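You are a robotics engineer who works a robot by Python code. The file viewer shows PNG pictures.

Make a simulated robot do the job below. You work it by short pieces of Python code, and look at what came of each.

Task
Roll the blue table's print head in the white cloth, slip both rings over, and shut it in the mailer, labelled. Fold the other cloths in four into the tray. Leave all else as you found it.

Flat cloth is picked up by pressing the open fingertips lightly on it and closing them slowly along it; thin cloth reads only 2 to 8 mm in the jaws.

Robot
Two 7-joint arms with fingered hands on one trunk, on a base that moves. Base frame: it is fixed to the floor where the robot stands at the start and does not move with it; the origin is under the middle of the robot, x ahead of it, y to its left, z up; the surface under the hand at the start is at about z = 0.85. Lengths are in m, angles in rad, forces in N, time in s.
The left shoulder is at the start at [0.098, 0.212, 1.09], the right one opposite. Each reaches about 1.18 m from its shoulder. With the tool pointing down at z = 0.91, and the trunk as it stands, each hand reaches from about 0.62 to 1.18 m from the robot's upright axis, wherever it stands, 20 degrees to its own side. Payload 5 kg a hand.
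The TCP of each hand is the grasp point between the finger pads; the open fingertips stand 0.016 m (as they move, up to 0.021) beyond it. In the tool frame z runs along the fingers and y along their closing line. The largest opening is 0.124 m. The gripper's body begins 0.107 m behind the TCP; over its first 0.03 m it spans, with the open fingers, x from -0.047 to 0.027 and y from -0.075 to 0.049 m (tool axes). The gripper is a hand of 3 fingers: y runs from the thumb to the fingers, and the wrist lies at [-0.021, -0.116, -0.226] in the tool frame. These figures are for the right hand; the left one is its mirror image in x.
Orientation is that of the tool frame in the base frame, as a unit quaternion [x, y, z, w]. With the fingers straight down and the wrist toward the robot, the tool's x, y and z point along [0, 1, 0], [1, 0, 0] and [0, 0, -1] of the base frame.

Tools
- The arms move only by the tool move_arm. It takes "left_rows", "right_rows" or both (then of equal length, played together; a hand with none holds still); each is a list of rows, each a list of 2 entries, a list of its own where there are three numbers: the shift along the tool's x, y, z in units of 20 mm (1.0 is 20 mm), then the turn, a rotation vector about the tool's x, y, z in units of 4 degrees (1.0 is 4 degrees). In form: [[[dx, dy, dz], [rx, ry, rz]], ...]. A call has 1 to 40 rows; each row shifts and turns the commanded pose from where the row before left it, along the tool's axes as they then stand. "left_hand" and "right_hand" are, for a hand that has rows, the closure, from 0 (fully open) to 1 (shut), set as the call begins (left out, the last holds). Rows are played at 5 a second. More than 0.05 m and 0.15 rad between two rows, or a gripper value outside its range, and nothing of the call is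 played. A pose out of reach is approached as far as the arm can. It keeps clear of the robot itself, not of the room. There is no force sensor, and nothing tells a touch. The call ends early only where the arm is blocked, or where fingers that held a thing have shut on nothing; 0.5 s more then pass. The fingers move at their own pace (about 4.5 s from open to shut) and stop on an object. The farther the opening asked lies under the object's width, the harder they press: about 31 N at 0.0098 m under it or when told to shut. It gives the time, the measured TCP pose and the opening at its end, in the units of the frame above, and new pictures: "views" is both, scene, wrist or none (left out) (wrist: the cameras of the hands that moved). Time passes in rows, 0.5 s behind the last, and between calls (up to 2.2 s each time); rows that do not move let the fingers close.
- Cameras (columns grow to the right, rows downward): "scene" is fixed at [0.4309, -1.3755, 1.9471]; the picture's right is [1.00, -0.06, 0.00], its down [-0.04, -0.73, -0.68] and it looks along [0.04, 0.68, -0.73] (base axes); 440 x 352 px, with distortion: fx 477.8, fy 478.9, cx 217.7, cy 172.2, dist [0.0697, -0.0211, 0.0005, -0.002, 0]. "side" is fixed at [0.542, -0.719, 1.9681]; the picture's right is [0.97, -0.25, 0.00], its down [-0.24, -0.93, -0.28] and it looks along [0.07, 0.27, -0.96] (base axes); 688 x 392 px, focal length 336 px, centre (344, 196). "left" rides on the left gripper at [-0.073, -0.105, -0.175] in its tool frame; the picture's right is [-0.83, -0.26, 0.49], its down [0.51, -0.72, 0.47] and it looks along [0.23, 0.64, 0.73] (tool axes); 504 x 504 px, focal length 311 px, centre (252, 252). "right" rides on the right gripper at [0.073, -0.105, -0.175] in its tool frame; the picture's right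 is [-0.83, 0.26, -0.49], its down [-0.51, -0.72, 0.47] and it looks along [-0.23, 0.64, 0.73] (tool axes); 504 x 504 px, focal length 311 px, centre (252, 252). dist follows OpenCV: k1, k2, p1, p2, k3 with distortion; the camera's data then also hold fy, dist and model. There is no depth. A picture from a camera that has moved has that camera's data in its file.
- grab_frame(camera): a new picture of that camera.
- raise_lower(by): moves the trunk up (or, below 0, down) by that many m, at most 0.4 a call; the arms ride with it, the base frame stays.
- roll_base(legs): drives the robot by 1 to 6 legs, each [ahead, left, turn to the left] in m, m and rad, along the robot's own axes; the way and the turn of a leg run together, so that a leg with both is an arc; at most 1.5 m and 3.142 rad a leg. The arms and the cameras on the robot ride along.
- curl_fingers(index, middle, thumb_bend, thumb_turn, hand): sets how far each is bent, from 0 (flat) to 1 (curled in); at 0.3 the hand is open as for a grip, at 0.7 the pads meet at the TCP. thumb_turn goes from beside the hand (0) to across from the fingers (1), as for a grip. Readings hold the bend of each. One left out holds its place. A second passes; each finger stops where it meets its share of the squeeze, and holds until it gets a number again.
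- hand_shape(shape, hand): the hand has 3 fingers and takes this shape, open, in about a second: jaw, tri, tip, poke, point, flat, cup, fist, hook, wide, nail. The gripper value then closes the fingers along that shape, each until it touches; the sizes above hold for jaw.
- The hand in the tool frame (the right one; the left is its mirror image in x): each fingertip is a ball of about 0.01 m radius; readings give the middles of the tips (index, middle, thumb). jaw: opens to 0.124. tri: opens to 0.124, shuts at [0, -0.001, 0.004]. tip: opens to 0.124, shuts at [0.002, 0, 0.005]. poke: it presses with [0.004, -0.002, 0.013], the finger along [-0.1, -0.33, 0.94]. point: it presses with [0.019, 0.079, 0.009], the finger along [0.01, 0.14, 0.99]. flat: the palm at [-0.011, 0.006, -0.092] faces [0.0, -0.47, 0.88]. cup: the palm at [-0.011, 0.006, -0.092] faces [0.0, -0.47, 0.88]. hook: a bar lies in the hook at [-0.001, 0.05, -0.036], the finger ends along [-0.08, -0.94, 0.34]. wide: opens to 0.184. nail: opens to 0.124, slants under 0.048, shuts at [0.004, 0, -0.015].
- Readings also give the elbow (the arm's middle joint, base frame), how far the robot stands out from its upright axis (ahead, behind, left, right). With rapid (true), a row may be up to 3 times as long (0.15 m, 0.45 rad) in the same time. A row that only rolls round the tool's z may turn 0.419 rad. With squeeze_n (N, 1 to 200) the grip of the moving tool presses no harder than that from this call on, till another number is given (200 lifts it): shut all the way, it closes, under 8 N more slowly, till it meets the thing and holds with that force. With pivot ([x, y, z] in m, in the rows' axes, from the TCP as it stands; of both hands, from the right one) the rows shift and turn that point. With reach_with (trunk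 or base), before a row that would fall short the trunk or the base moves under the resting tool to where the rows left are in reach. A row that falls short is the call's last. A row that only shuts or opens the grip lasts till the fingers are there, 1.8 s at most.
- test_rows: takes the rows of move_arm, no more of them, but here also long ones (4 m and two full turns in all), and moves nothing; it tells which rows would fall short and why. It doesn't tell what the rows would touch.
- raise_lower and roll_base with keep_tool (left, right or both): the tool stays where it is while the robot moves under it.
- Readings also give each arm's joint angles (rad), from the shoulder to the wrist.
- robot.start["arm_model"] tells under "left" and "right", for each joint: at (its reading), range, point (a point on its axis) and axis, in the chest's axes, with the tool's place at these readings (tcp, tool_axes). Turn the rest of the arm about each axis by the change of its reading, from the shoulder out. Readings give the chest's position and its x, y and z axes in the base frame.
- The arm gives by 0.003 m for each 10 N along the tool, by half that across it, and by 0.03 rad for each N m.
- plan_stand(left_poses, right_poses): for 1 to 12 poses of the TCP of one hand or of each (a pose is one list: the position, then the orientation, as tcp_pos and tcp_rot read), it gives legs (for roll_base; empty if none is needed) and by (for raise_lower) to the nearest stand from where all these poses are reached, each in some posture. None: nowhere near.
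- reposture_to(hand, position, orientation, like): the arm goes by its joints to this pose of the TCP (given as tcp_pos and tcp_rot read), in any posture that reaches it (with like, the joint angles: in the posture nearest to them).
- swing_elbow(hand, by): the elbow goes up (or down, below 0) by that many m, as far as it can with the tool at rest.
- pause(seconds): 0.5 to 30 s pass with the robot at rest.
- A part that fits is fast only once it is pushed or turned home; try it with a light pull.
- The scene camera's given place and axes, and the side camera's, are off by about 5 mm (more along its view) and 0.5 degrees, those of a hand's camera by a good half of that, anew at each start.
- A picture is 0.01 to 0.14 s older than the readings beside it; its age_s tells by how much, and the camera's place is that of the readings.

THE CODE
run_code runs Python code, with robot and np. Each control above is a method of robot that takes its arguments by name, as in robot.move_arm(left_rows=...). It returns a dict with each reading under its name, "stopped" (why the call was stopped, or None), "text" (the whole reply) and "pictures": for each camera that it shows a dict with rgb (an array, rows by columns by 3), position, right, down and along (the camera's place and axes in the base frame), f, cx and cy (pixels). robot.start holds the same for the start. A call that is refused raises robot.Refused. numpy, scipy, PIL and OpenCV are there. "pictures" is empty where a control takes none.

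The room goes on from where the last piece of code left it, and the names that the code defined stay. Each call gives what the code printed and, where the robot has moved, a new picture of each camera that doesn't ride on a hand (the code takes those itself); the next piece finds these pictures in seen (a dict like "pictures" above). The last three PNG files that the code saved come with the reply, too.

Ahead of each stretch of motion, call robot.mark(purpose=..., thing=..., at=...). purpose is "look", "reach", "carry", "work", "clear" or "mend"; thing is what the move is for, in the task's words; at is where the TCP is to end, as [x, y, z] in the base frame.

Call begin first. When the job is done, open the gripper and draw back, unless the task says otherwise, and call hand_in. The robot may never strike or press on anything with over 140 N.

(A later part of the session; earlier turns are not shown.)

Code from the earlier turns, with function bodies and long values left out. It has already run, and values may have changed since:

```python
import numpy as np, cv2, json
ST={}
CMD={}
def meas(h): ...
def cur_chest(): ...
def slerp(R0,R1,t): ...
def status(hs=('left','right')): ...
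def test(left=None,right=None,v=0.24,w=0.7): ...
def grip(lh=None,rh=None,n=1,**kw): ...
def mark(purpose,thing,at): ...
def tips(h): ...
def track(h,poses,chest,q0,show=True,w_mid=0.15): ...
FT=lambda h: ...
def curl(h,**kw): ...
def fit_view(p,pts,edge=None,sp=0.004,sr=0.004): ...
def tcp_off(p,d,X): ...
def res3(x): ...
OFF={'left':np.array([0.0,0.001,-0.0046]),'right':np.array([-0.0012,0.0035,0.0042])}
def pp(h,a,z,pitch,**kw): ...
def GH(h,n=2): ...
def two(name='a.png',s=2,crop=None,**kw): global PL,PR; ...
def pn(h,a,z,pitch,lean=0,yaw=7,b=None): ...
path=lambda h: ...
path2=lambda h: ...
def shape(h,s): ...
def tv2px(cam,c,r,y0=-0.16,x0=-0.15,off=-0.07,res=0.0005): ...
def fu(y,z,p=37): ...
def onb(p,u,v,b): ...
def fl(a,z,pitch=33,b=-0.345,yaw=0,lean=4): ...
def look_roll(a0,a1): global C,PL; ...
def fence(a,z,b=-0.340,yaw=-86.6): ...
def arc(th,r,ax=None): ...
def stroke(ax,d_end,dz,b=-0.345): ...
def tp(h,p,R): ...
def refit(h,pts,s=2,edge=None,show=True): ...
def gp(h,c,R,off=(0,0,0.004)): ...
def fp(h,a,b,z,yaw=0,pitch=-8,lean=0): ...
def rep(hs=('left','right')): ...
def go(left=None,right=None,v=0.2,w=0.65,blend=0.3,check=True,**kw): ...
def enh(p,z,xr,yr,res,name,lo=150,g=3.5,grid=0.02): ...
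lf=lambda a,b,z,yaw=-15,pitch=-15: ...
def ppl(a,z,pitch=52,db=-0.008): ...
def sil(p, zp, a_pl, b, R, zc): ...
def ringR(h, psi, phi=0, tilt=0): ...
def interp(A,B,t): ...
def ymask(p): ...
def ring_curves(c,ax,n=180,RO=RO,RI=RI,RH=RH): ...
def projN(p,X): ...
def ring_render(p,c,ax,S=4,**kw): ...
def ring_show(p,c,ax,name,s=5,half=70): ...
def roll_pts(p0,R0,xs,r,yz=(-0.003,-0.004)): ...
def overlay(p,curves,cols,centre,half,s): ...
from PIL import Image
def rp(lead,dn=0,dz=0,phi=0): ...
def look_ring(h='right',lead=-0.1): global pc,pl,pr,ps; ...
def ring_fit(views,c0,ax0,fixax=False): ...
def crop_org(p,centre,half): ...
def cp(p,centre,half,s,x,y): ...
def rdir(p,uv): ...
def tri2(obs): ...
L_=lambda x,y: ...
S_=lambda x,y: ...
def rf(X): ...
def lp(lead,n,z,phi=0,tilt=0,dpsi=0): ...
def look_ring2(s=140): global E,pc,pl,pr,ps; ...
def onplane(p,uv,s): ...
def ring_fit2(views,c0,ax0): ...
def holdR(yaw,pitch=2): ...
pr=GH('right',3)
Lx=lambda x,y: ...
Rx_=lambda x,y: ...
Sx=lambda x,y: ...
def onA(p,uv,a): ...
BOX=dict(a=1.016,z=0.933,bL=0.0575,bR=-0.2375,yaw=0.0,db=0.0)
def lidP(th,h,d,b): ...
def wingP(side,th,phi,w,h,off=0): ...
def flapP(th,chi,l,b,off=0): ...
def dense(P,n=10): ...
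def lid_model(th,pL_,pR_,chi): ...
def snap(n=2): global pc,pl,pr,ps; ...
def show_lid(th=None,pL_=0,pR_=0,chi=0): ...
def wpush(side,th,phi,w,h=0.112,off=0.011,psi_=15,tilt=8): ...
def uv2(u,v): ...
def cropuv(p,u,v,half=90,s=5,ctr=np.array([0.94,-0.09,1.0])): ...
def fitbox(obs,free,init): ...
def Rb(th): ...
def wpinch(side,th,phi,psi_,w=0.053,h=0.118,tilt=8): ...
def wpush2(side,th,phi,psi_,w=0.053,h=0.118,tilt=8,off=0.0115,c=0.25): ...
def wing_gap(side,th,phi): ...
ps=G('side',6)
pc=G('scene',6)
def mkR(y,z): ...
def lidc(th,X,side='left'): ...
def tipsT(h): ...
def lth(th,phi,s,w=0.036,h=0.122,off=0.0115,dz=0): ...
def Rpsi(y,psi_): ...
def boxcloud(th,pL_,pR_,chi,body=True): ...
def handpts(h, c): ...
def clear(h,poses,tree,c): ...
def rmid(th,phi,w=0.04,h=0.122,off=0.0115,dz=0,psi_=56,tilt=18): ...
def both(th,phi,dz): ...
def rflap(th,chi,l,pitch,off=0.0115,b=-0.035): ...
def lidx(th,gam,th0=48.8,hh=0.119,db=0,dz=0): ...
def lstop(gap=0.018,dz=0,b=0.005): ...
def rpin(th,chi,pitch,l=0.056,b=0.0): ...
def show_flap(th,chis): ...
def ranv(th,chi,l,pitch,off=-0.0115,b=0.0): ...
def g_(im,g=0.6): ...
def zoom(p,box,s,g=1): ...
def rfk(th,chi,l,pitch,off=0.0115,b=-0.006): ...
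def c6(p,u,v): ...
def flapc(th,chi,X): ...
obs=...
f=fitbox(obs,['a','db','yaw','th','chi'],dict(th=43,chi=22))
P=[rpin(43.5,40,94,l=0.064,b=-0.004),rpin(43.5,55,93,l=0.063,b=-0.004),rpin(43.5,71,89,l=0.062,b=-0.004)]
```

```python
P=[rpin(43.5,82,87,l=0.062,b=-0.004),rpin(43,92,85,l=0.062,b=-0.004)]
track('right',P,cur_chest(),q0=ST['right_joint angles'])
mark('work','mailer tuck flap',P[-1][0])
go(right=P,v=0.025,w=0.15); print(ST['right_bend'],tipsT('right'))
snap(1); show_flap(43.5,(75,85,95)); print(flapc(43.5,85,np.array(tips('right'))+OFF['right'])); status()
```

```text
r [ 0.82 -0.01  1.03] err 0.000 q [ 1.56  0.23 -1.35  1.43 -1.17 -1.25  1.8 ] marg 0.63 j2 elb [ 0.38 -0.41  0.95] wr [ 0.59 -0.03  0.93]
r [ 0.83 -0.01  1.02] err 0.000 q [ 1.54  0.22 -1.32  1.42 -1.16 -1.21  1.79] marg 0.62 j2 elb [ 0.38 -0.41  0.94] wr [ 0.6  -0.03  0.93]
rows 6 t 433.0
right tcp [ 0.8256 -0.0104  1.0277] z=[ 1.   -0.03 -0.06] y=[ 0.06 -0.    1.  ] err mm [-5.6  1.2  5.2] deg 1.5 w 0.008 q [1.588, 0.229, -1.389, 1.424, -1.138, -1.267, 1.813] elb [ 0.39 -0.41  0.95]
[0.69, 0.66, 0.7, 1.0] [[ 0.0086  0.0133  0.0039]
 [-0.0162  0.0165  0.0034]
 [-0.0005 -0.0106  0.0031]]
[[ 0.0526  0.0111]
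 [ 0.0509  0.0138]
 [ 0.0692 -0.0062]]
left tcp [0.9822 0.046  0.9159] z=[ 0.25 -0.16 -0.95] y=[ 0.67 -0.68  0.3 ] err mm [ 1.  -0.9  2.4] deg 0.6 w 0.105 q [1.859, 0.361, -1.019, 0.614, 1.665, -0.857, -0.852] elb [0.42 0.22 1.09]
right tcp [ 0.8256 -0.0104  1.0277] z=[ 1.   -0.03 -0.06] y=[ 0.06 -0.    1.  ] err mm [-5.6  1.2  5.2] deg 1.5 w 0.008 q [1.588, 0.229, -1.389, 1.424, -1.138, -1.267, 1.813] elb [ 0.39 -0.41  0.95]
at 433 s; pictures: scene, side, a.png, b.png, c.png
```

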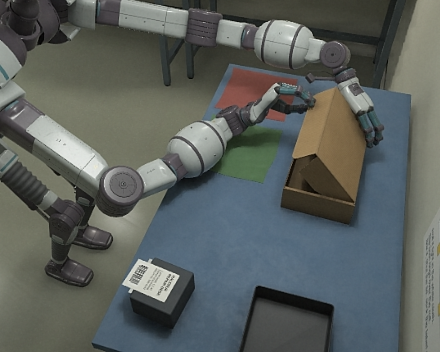

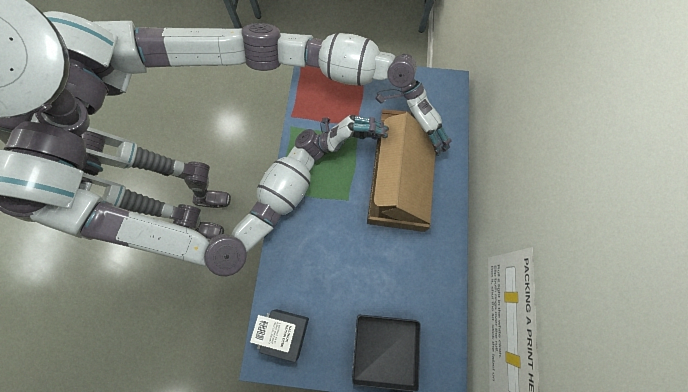

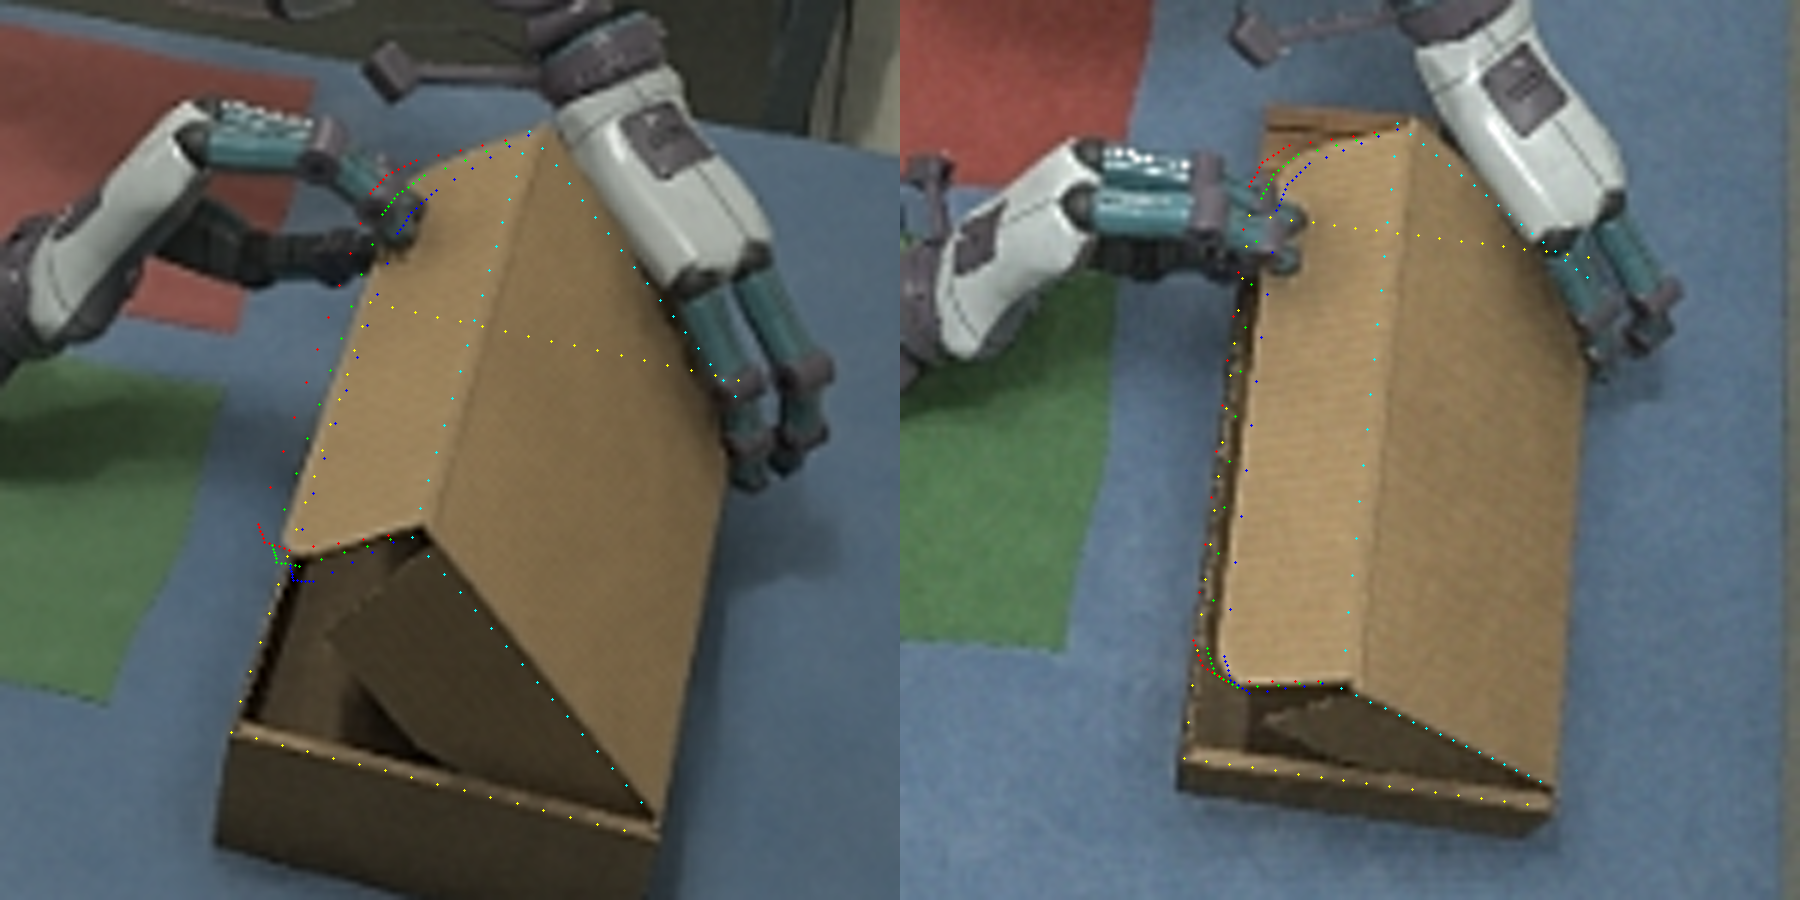

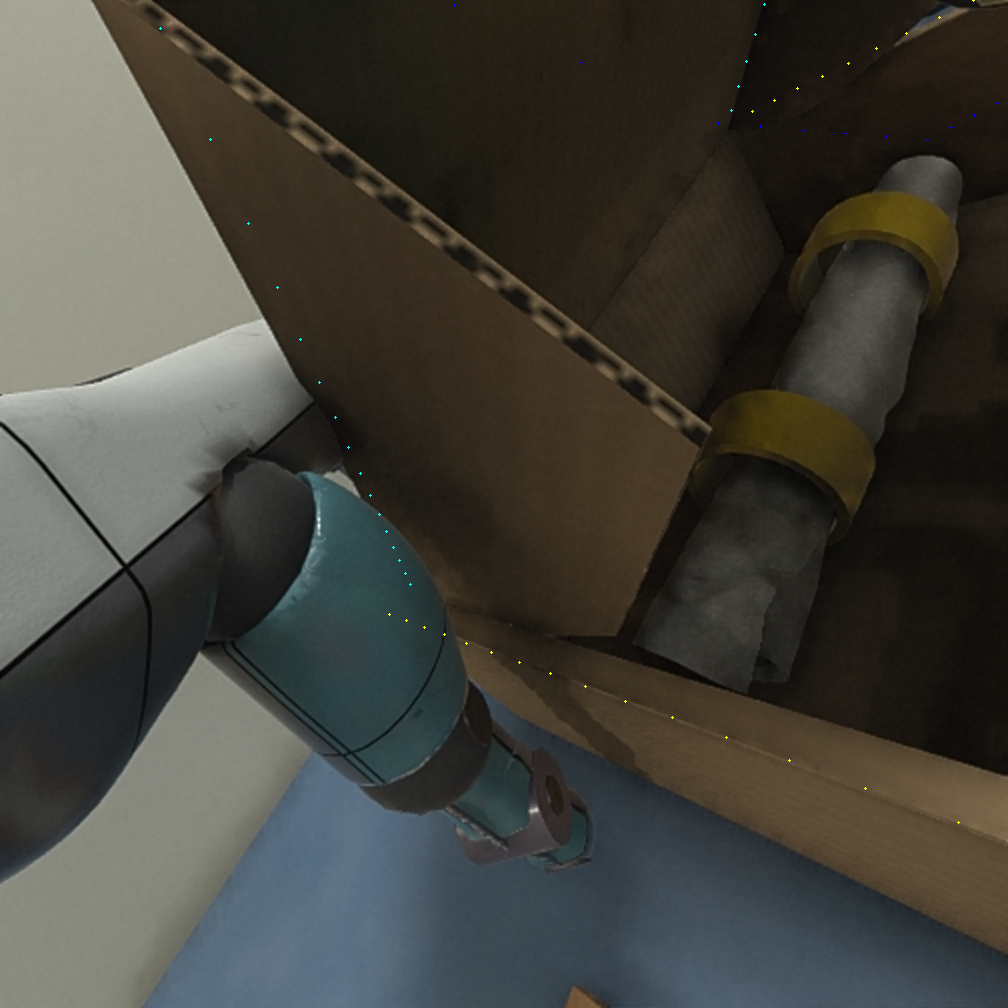

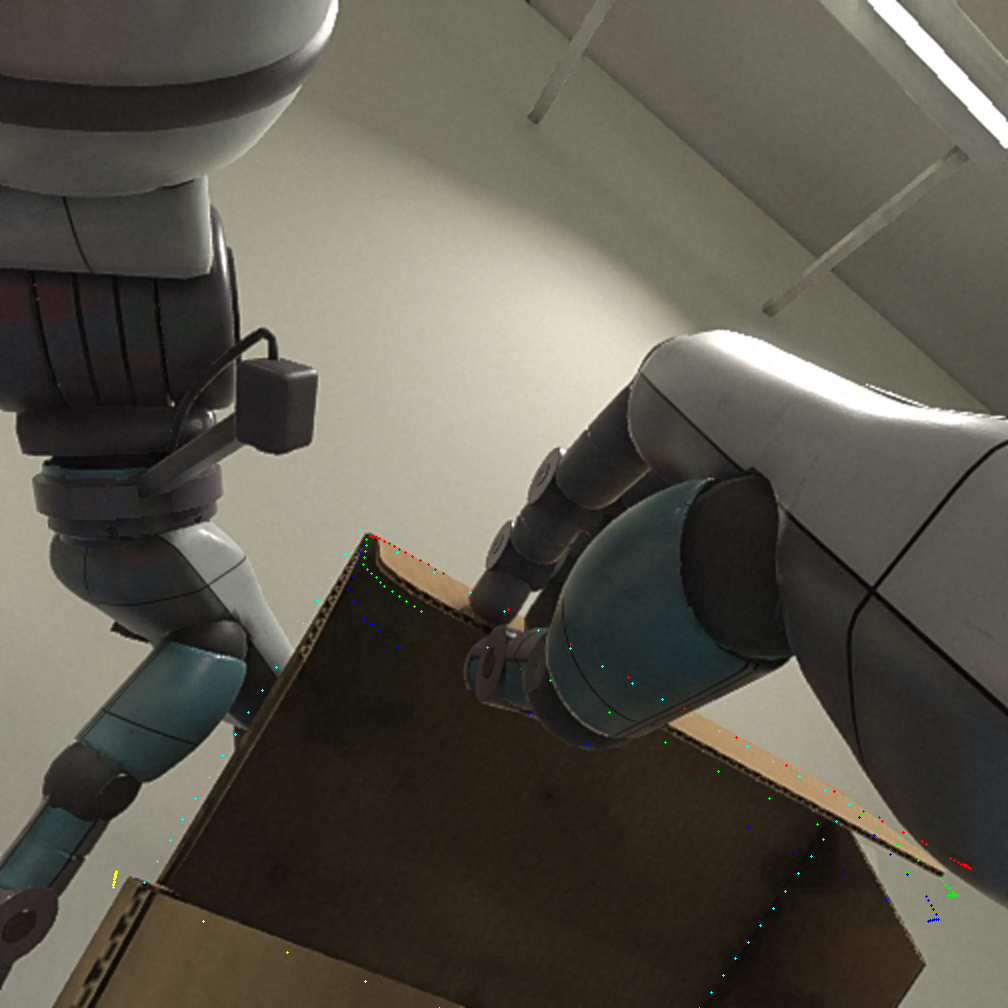

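```python
curl('right',thumb_bend=0.5)
snap(1); show_flap(43.5,(75,85,95)); print(flapc(43.5,87,np.array(tips('right'))+OFF['right'])); status()
```

```text
right curl None [0.68, 0.66, 0.58, 1.0] [[0.0075, 0.0144, 0.004], [-0.0162, 0.0165, 0.0034], [-0.0037, -0.0408, 0.0026]] 0.0408
[[ 0.0515  0.0083]
 [ 0.0504  0.0102]
 [ 0.0916 -0.0296]]
left tcp [0.9827 0.0457 0.9168] z=[ 0.26 -0.17 -0.95] y=[ 0.66 -0.69  0.3 ] err mm [ 1.5 -1.2  3.3] deg 0.3 w 0.1068 q [1.857, 0.365, -1.016, 0.62, 1.669, -0.857, -0.857] elb [0.42 0.23 1.09]
right tcp [ 0.8286 -0.0111  1.0237] z=[ 1.   -0.03 -0.08] y=[ 0.08 -0.    1.  ] err mm [-2.6  0.6  1.2] deg 0.4 w 0.0408 q [1.587, 0.23, -1.384, 1.428, -1.117, -1.258, 1.805] elb [ 0.39 -0.42  0.95]
at 434 s; pictures: scene, side, a.png, b.png, c.png
```

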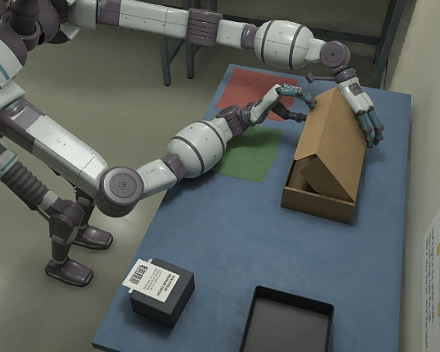

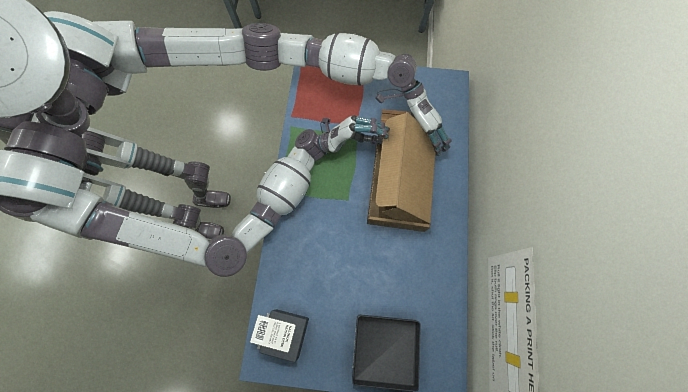

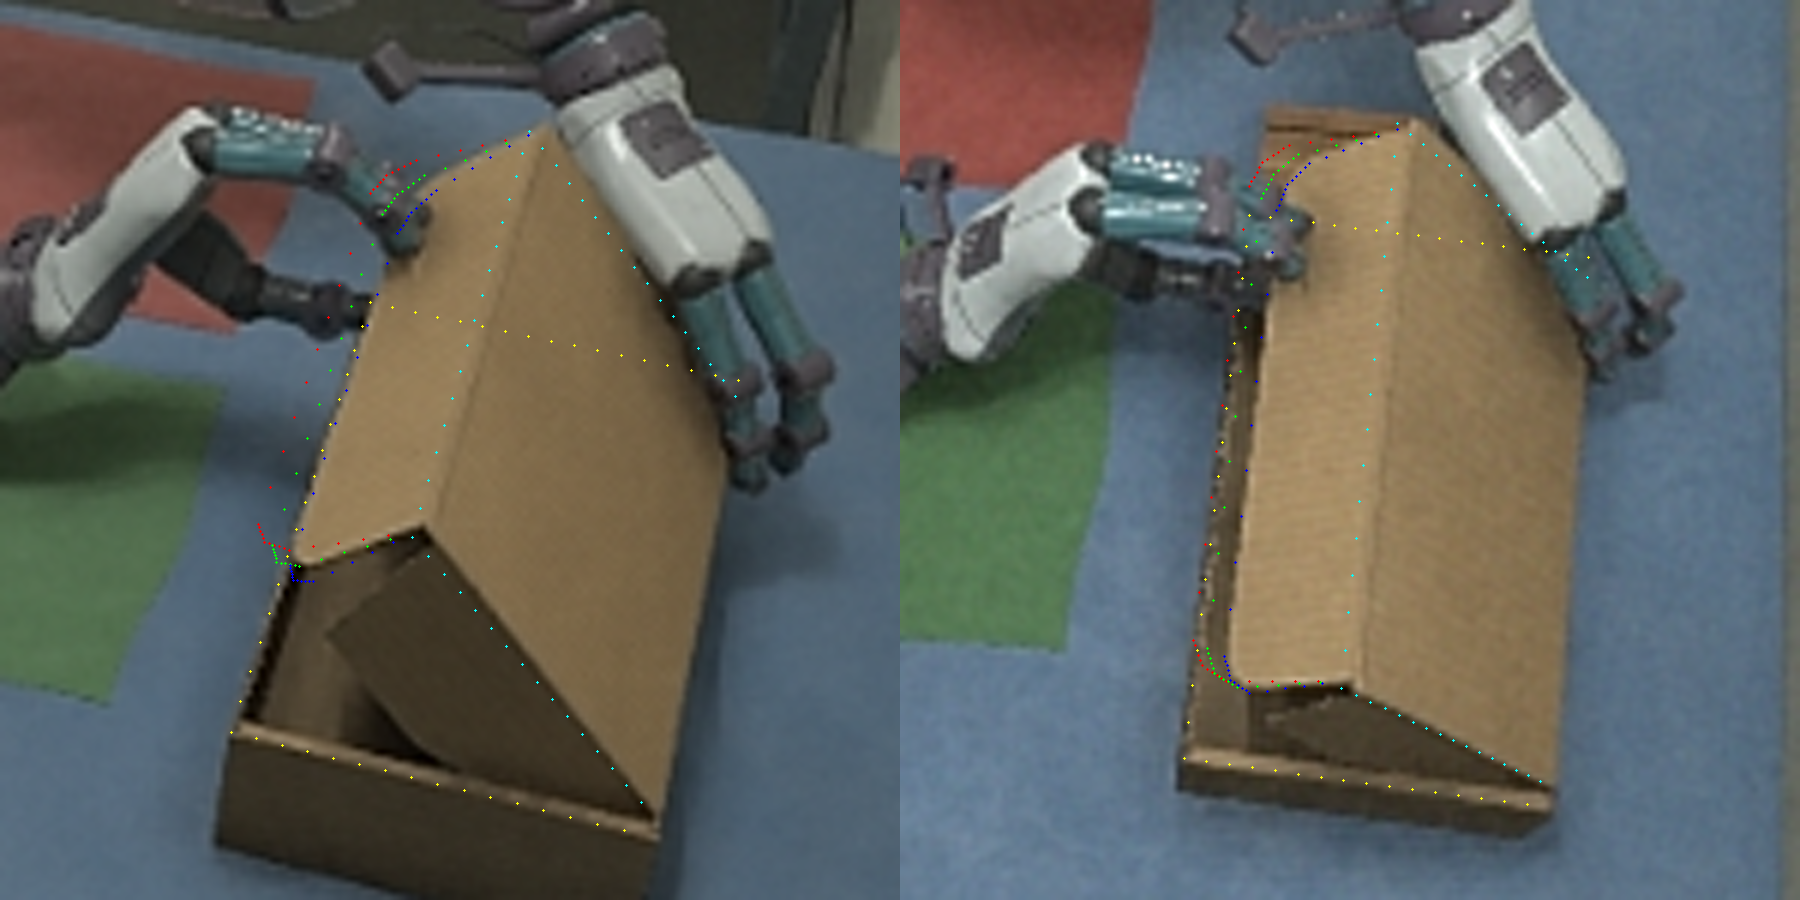

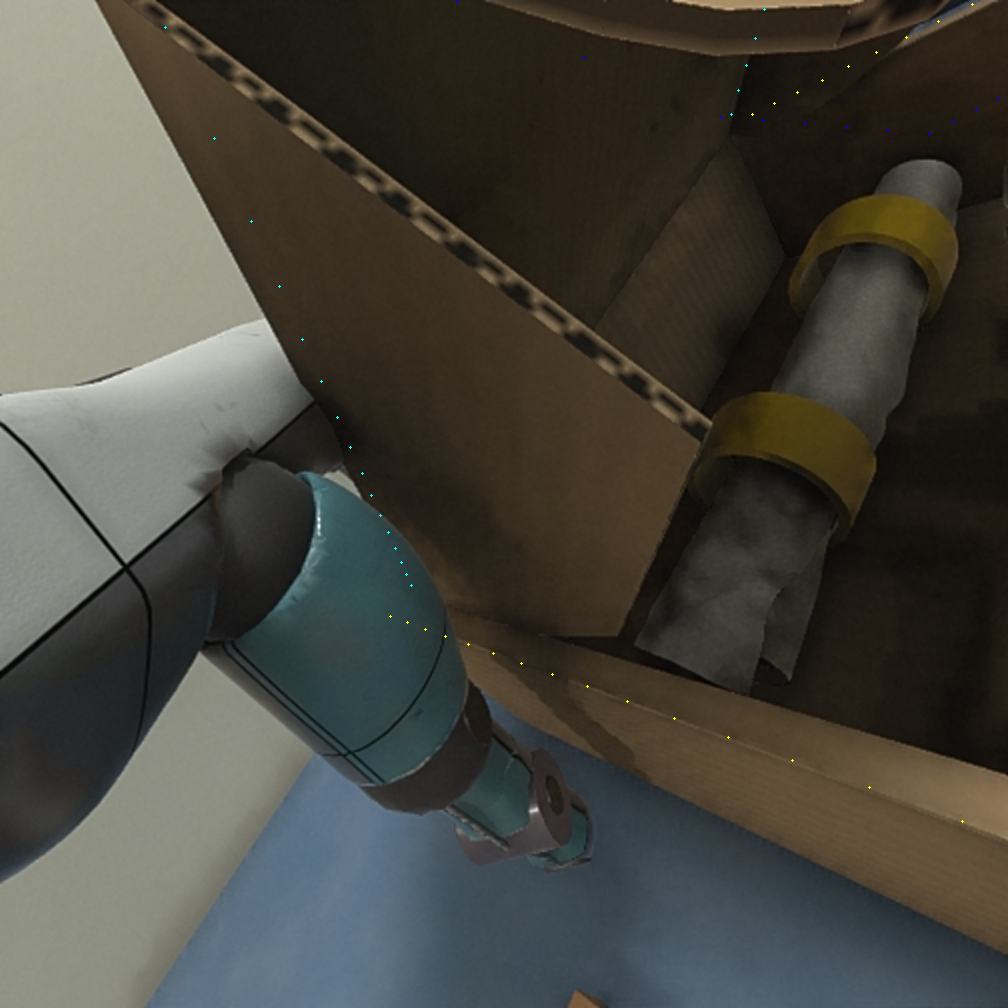

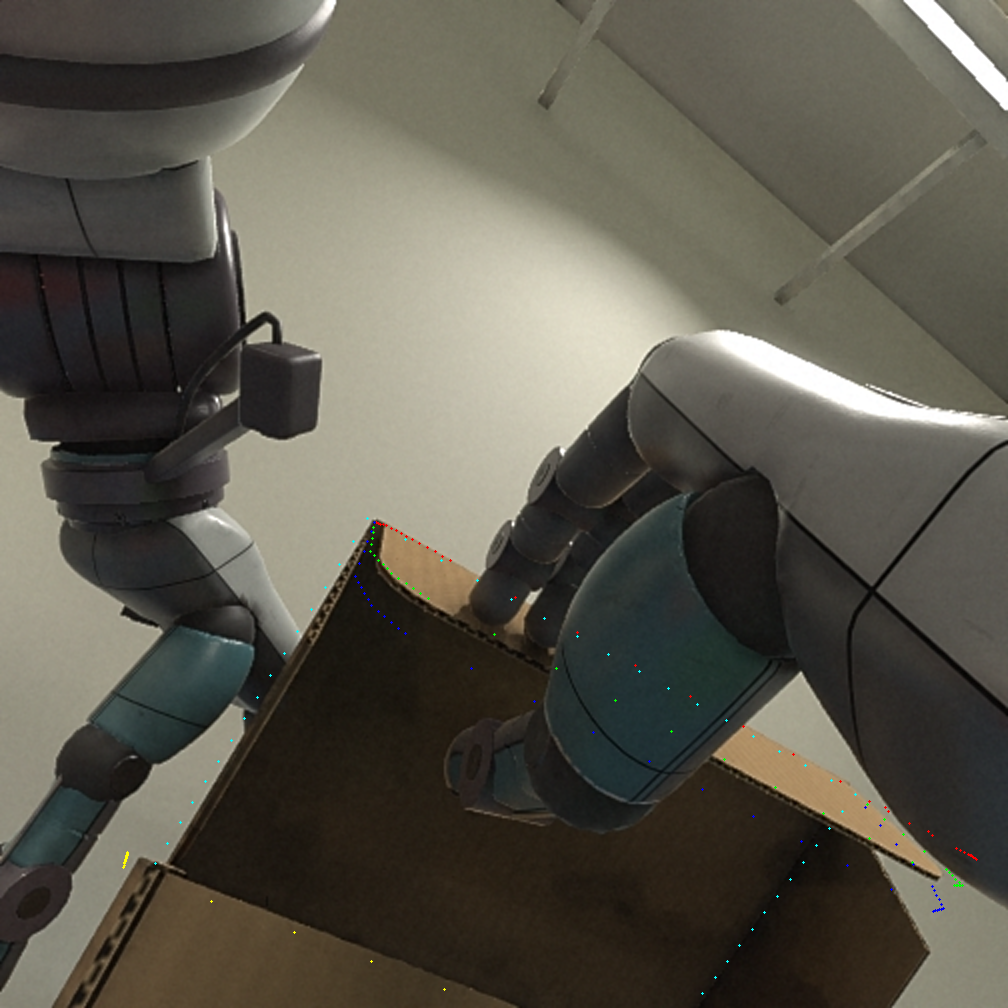

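```python
import inspect, time
print(BOX, OFF)
print(status())
```

```text
{'a': np.float64(1.0051208533206426), 'z': 0.933, 'bL': 0.0575, 'bR': -0.2375, 'yaw': np.float64(-1.8724104978945897), 'db': np.float64(-0.009386713912225274)} {'left': array([ 0.   ,  0.003, -0.005]), 'right': array([-0.001,  0.006,  0.006])}
left tcp [0.9827 0.0457 0.9168] z=[ 0.26 -0.17 -0.95] y=[ 0.66 -0.69  0.3 ] err mm [ 1.5 -1.2  3.3] deg 0.3 w 0.1068 q [1.857, 0.365, -1.016, 0.62, 1.669, -0.857, -0.857] elb [0.42 0.23 1.09]
right tcp [ 0.8286 -0.0111  1.0237] z=[ 1.   -0.03 -0.08] y=[ 0.08 -0.    1.  ] err mm [-2.6  0.6  1.2] deg 0.4 w 0.0408 q [1.587, 0.23, -1.384, 1.428, -1.117, -1.258, 1.805] elb [ 0.39 -0.42  0.95]
None
at 434 s; pictures: none, as the robot has not moved
```

```python
snap()
print(tipsT('right'), tips('right'), tips('left'))
show_flap(41.5,(80,90,100))
```

```text
[[ 0.0075  0.0144  0.004 ]
 [-0.0162  0.0165  0.0034]
 [-0.0037 -0.0408  0.0026]] [[ 0.83400332 -0.00371786  1.03772833]
 [ 0.83282406 -0.02739132  1.03988159]
 [ 0.82782047 -0.01475514  0.98282486]] [[ 1.01930916 -0.0029732   0.93062431]
 [ 1.03615999  0.01420115  0.93202099]
 [ 0.94257345  0.08849916  0.89434681]]
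at 434 s; pictures: a.png, b.png, c.png
```

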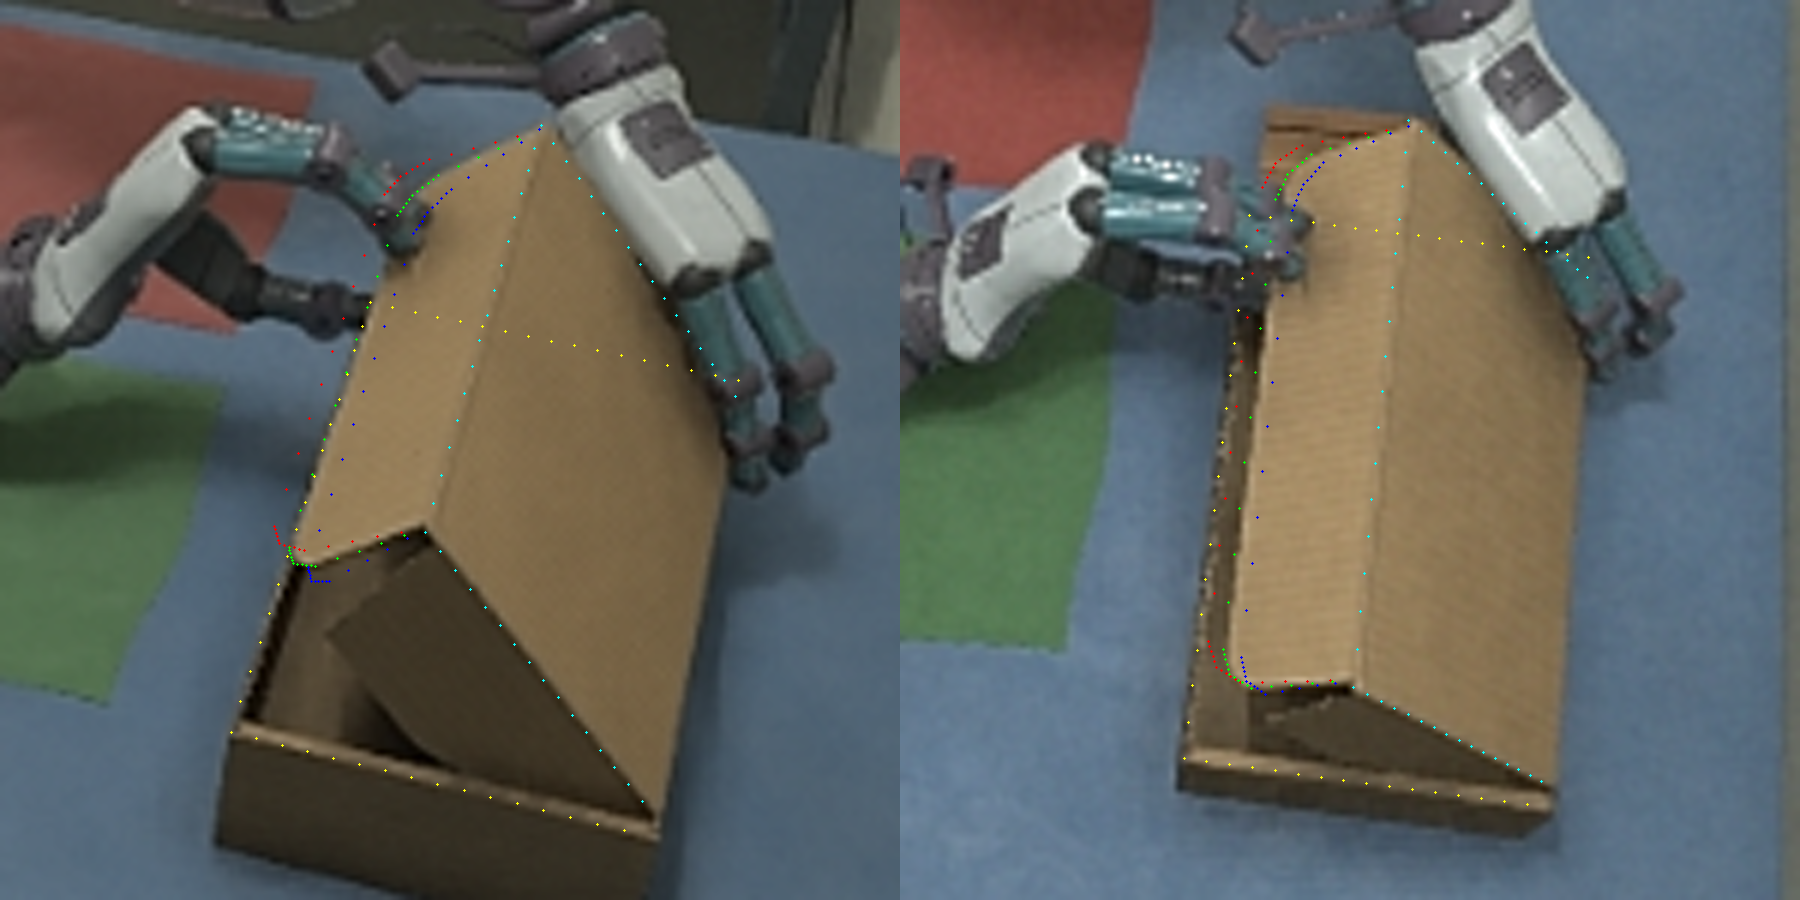

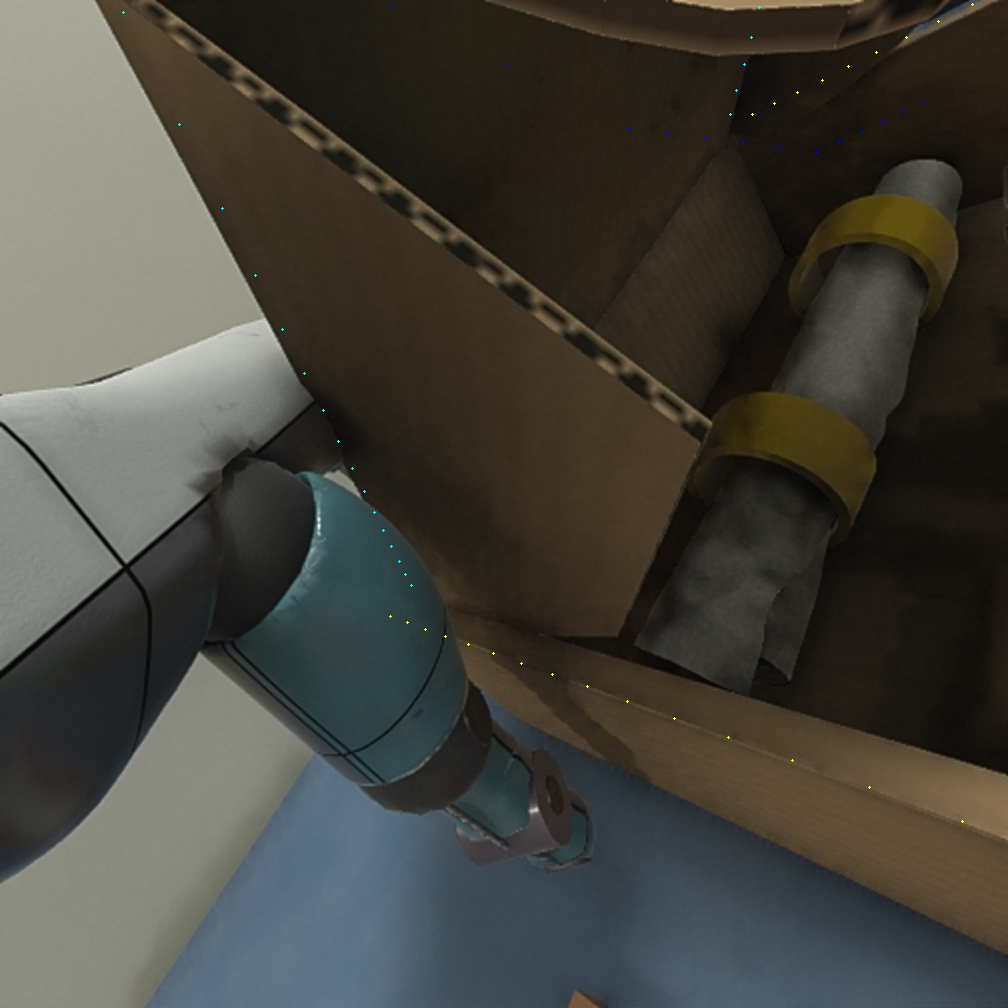

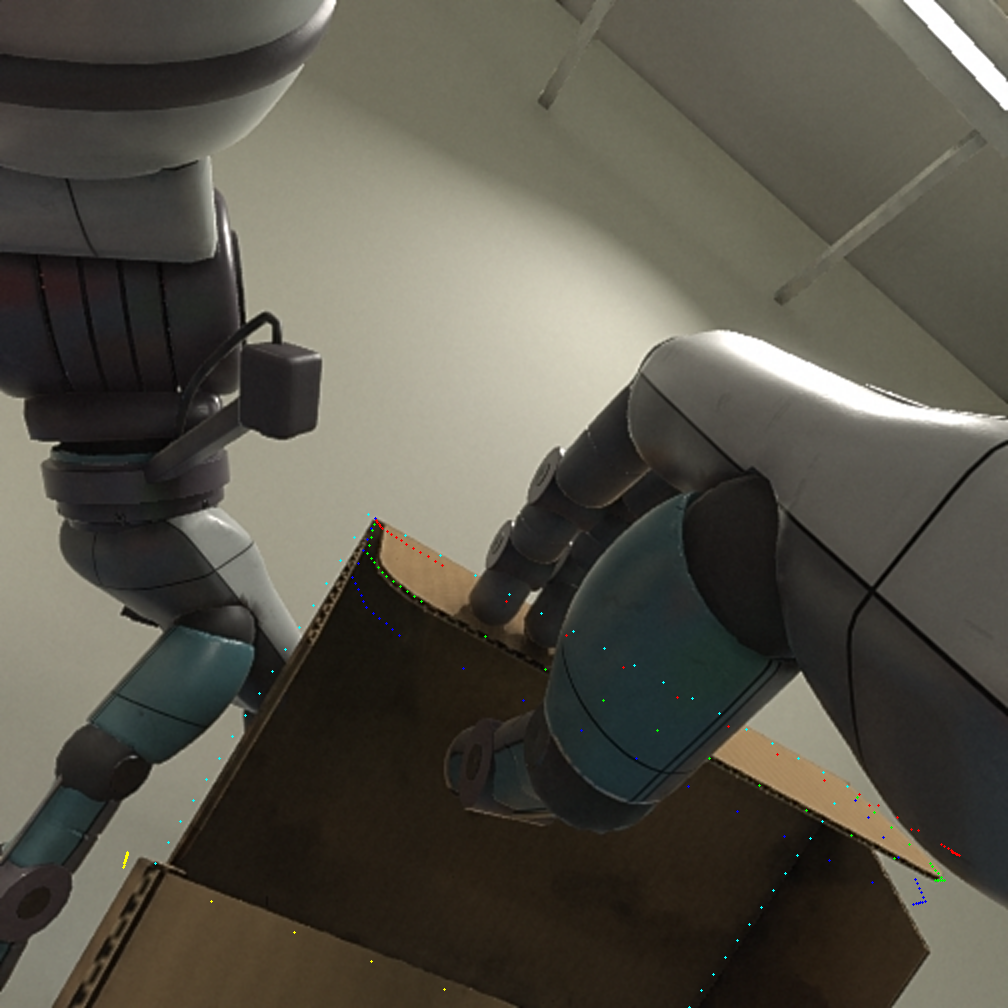

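```python
p,R=meas('right')
def tool_pt(pic,u,v,x0,h='right'):
    p,R=meas(h); o=(pic['position']-p)@R
    d=pic['along']+pic['right']*(u-pic['cx'])/pic['f']+pic['down']*(v-pic['cy'])/pic['f']; d=d@R
    return o+d*(x0-o[0])/d[0]
for n,(u,v),x0 in [('PIP',(548,475),0.022),('DIP',(500,545),0.019),('tip',(495,600),0.0075)]:
    print(n,tool_pt(pr,u/2,v/2,x0).round(4))
Image.fromarray(np.hstack([np.array(zoom(pr,(210,170,350,350),6,0.6))])).save('a.png')
```

```text
PIP [ 0.022   0.0515 -0.0329]
DIP [0.019  0.0402 0.0008]
tip [0.0075 0.0292 0.0187]
at 434 s; pictures: a.png
```

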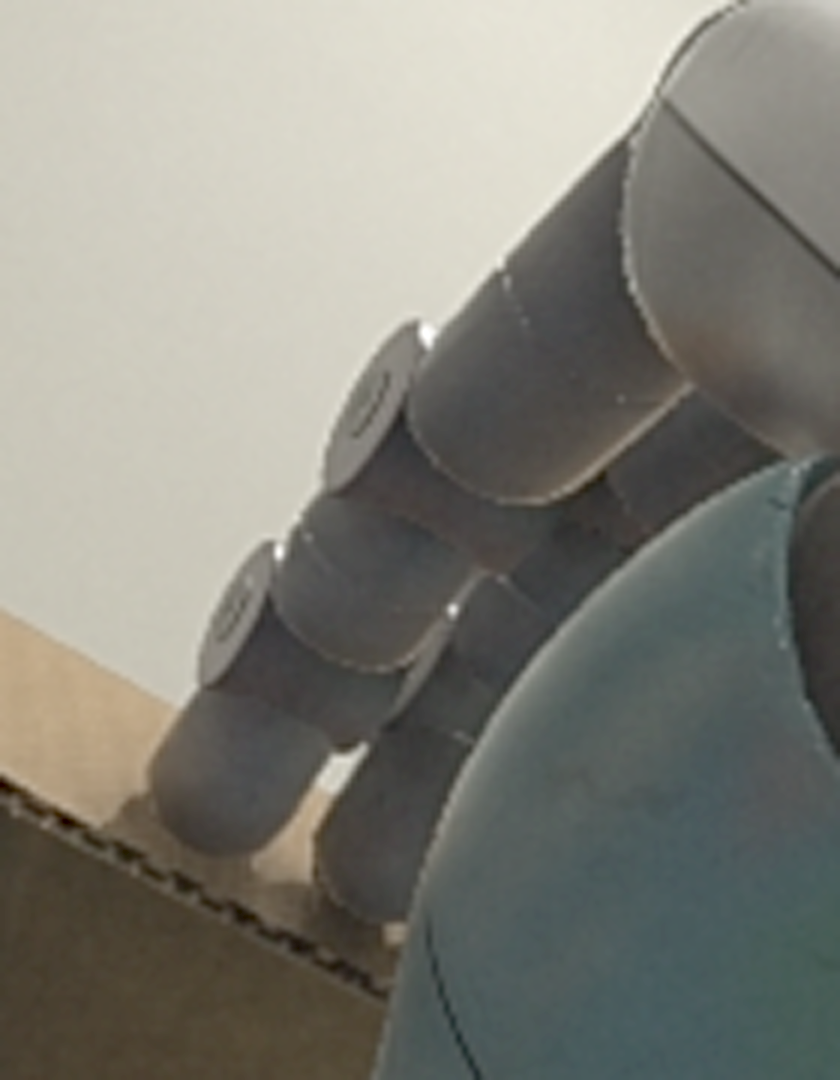

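```python
FF=np.array(tipsT('right'))[:2].mean(0)
X=tips('right')+OFF['right']
print(FF, flapc(41.5,89,X), X[:2].mean(0))
cur=gp('right',X[:2].mean(0),meas('right')[1],FF); print(cur[0],CMD['right'][0])
for th,chi,l,pi in[(41.5,89,0.052,85),(43,99,0.050,78),(46,108,0.047,70),(56,110,0.044,60),(62,110,0.043,58),(68,110,0.042,58),(72,108,0.041,58)]:
    p,R=rfk(th,chi,l,pi); T=p+OFF['right']+tipsT('right')@R.T
    print(th,chi,p.round(4),'ftip',T[:2].mean(0).round(4),'thumb',T[2].round(4),'flap tip',flapP(th,chi,0.078,-0.09).round(4), 'wall',lidP(90,0.190,0,-0.09).round(4))
test(right=[rfk(43,99,0.050,78),rfk(46,108,0.047,70),rfk(56,110,0.044,60),rfk(68,110,0.042,58)])
```

```text
[-0.00435  0.01545  0.0037 ] [[ 0.0581  0.0081]
 [ 0.057   0.01  ]
 [ 0.0982 -0.0299]] [ 0.83241369 -0.00955459  1.04480496]
[ 0.82862428 -0.01105829  1.0237    ] [ 0.83118796 -0.01162091  1.02250878]
41.5 89 [ 0.8312 -0.0113  1.0292] ftip [ 0.8351 -0.0098  1.0503] thumb [ 0.8291 -0.0089  0.9943] flap tip [ 0.82   -0.0933  1.0246] wall [ 0.8152 -0.0932  0.933 ]
43 99 [ 0.8328 -0.0113  1.0193] ftip [ 0.8385 -0.0099  1.0396] thumb [ 0.8258 -0.0088  0.9848] flap tip [ 0.8276 -0.0936  1.0105] wall [ 0.8152 -0.0932  0.933 ]
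46 108 [ 0.8327 -0.0113  1.0085] ftip [ 0.8403 -0.01    1.0278] thumb [ 0.8201 -0.0086  0.9753] flap tip [ 0.8343 -0.0938  0.9949] wall [ 0.8152 -0.0932  0.933 ]
56 110 [ 0.8189 -0.0109  0.9818] ftip [ 0.8286 -0.0096  0.9993] thumb [ 0.7996 -0.008   0.9512] flap tip [ 0.8288 -0.0936  0.9636] wall [ 0.8152 -0.0932  0.933 ]
62 110 [ 0.8127 -0.0107  0.9641] ftip [ 0.8228 -0.0094  0.9812] thumb [ 0.7921 -0.0077  0.9341] flap tip [ 0.8266 -0.0936  0.945 ] wall [ 0.8152 -0.0932  0.933 ]
68 110 [ 0.8087 -0.0105  0.9455] ftip [ 0.8188 -0.0093  0.9626] thumb [ 0.7881 -0.0076  0.9155] flap tip [ 0.8263 -0.0935  0.9262] wall [ 0.8152 -0.0932  0.933 ]
72 108 [ 0.8056 -0.0104  0.9336] ftip [ 0.8158 -0.0092  0.9507] thumb [ 0.7851 -0.0075  0.9036] flap tip [ 0.8245 -0.0935  0.9137] wall [ 0.8152 -0.0932  0.933 ]
test(4 rows, step 1): every row is in reach
right fingertips at the last pose, as now bent (base frame): [[0.767, -0.289, 0.955], [0.758, -0.311, 0.958], [0.734, -0.288, 0.909]]
at 434 s; pictures: scene, side
```

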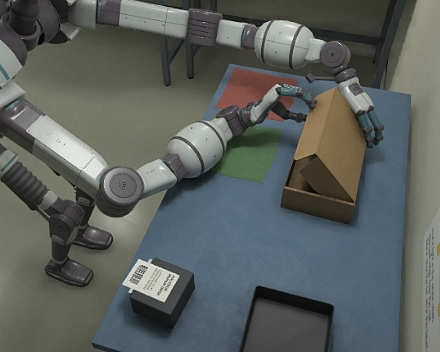

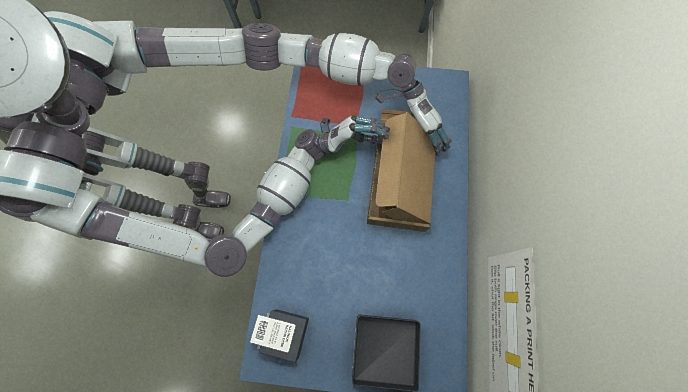

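```python
def rl(th,chi,pi): return 0.057-0.010*np.radians((th+chi-130.5)+(85-pi))
def rt(th,chi,pi,off=0.007): return rfk(th,chi,rl(th,chi,pi),pi,off)
path=[rt(42.5,97,79),rt(45,105,72),rt(49,108,66)]
mark('work','mailer tuck flap',path[-1][0])
go(right=path,v=0.05,w=0.35)
snap(); X=tips('right')+OFF['right']; print(tipsT('right'),flapc(49,108,X)); status()
show_flap(49,(98,108,118))
```

```text
rows 7 t 436.3
right tcp [ 0.828  -0.0109  0.9983] z=[ 0.92 -0.02 -0.4 ] y=[ 0.4  -0.01  0.92] err mm [-2.4  0.4  1.7] deg 0.7 w 0.0414 q [1.578, 0.248, -1.297, 1.545, -0.735, -1.21, 1.553] elb [ 0.38 -0.42  0.95]
[[ 0.0081  0.0146  0.0048]
 [-0.0155  0.0184  0.0041]
 [-0.0034 -0.0401  0.003 ]] [[0.0493 0.009 ]
 [0.0455 0.0095]
 [0.104  0.0111]]
left tcp [0.9823 0.0456 0.9165] z=[ 0.26 -0.17 -0.95] y=[ 0.66 -0.69  0.3 ] err mm [ 1.2 -1.4  3. ] deg 0.2 w 0.1064 q [1.854, 0.365, -1.016, 0.623, 1.669, -0.853, -0.859] elb [0.42 0.23 1.09]
right tcp [ 0.828  -0.0109  0.9983] z=[ 0.92 -0.02 -0.4 ] y=[ 0.4  -0.01  0.92] err mm [-2.4  0.4  1.7] deg 0.7 w 0.0414 q [1.578, 0.248, -1.297, 1.545, -0.735, -1.21, 1.553] elb [ 0.38 -0.42  0.95]
at 436 s; pictures: scene, side, a.png, b.png, c.png
```

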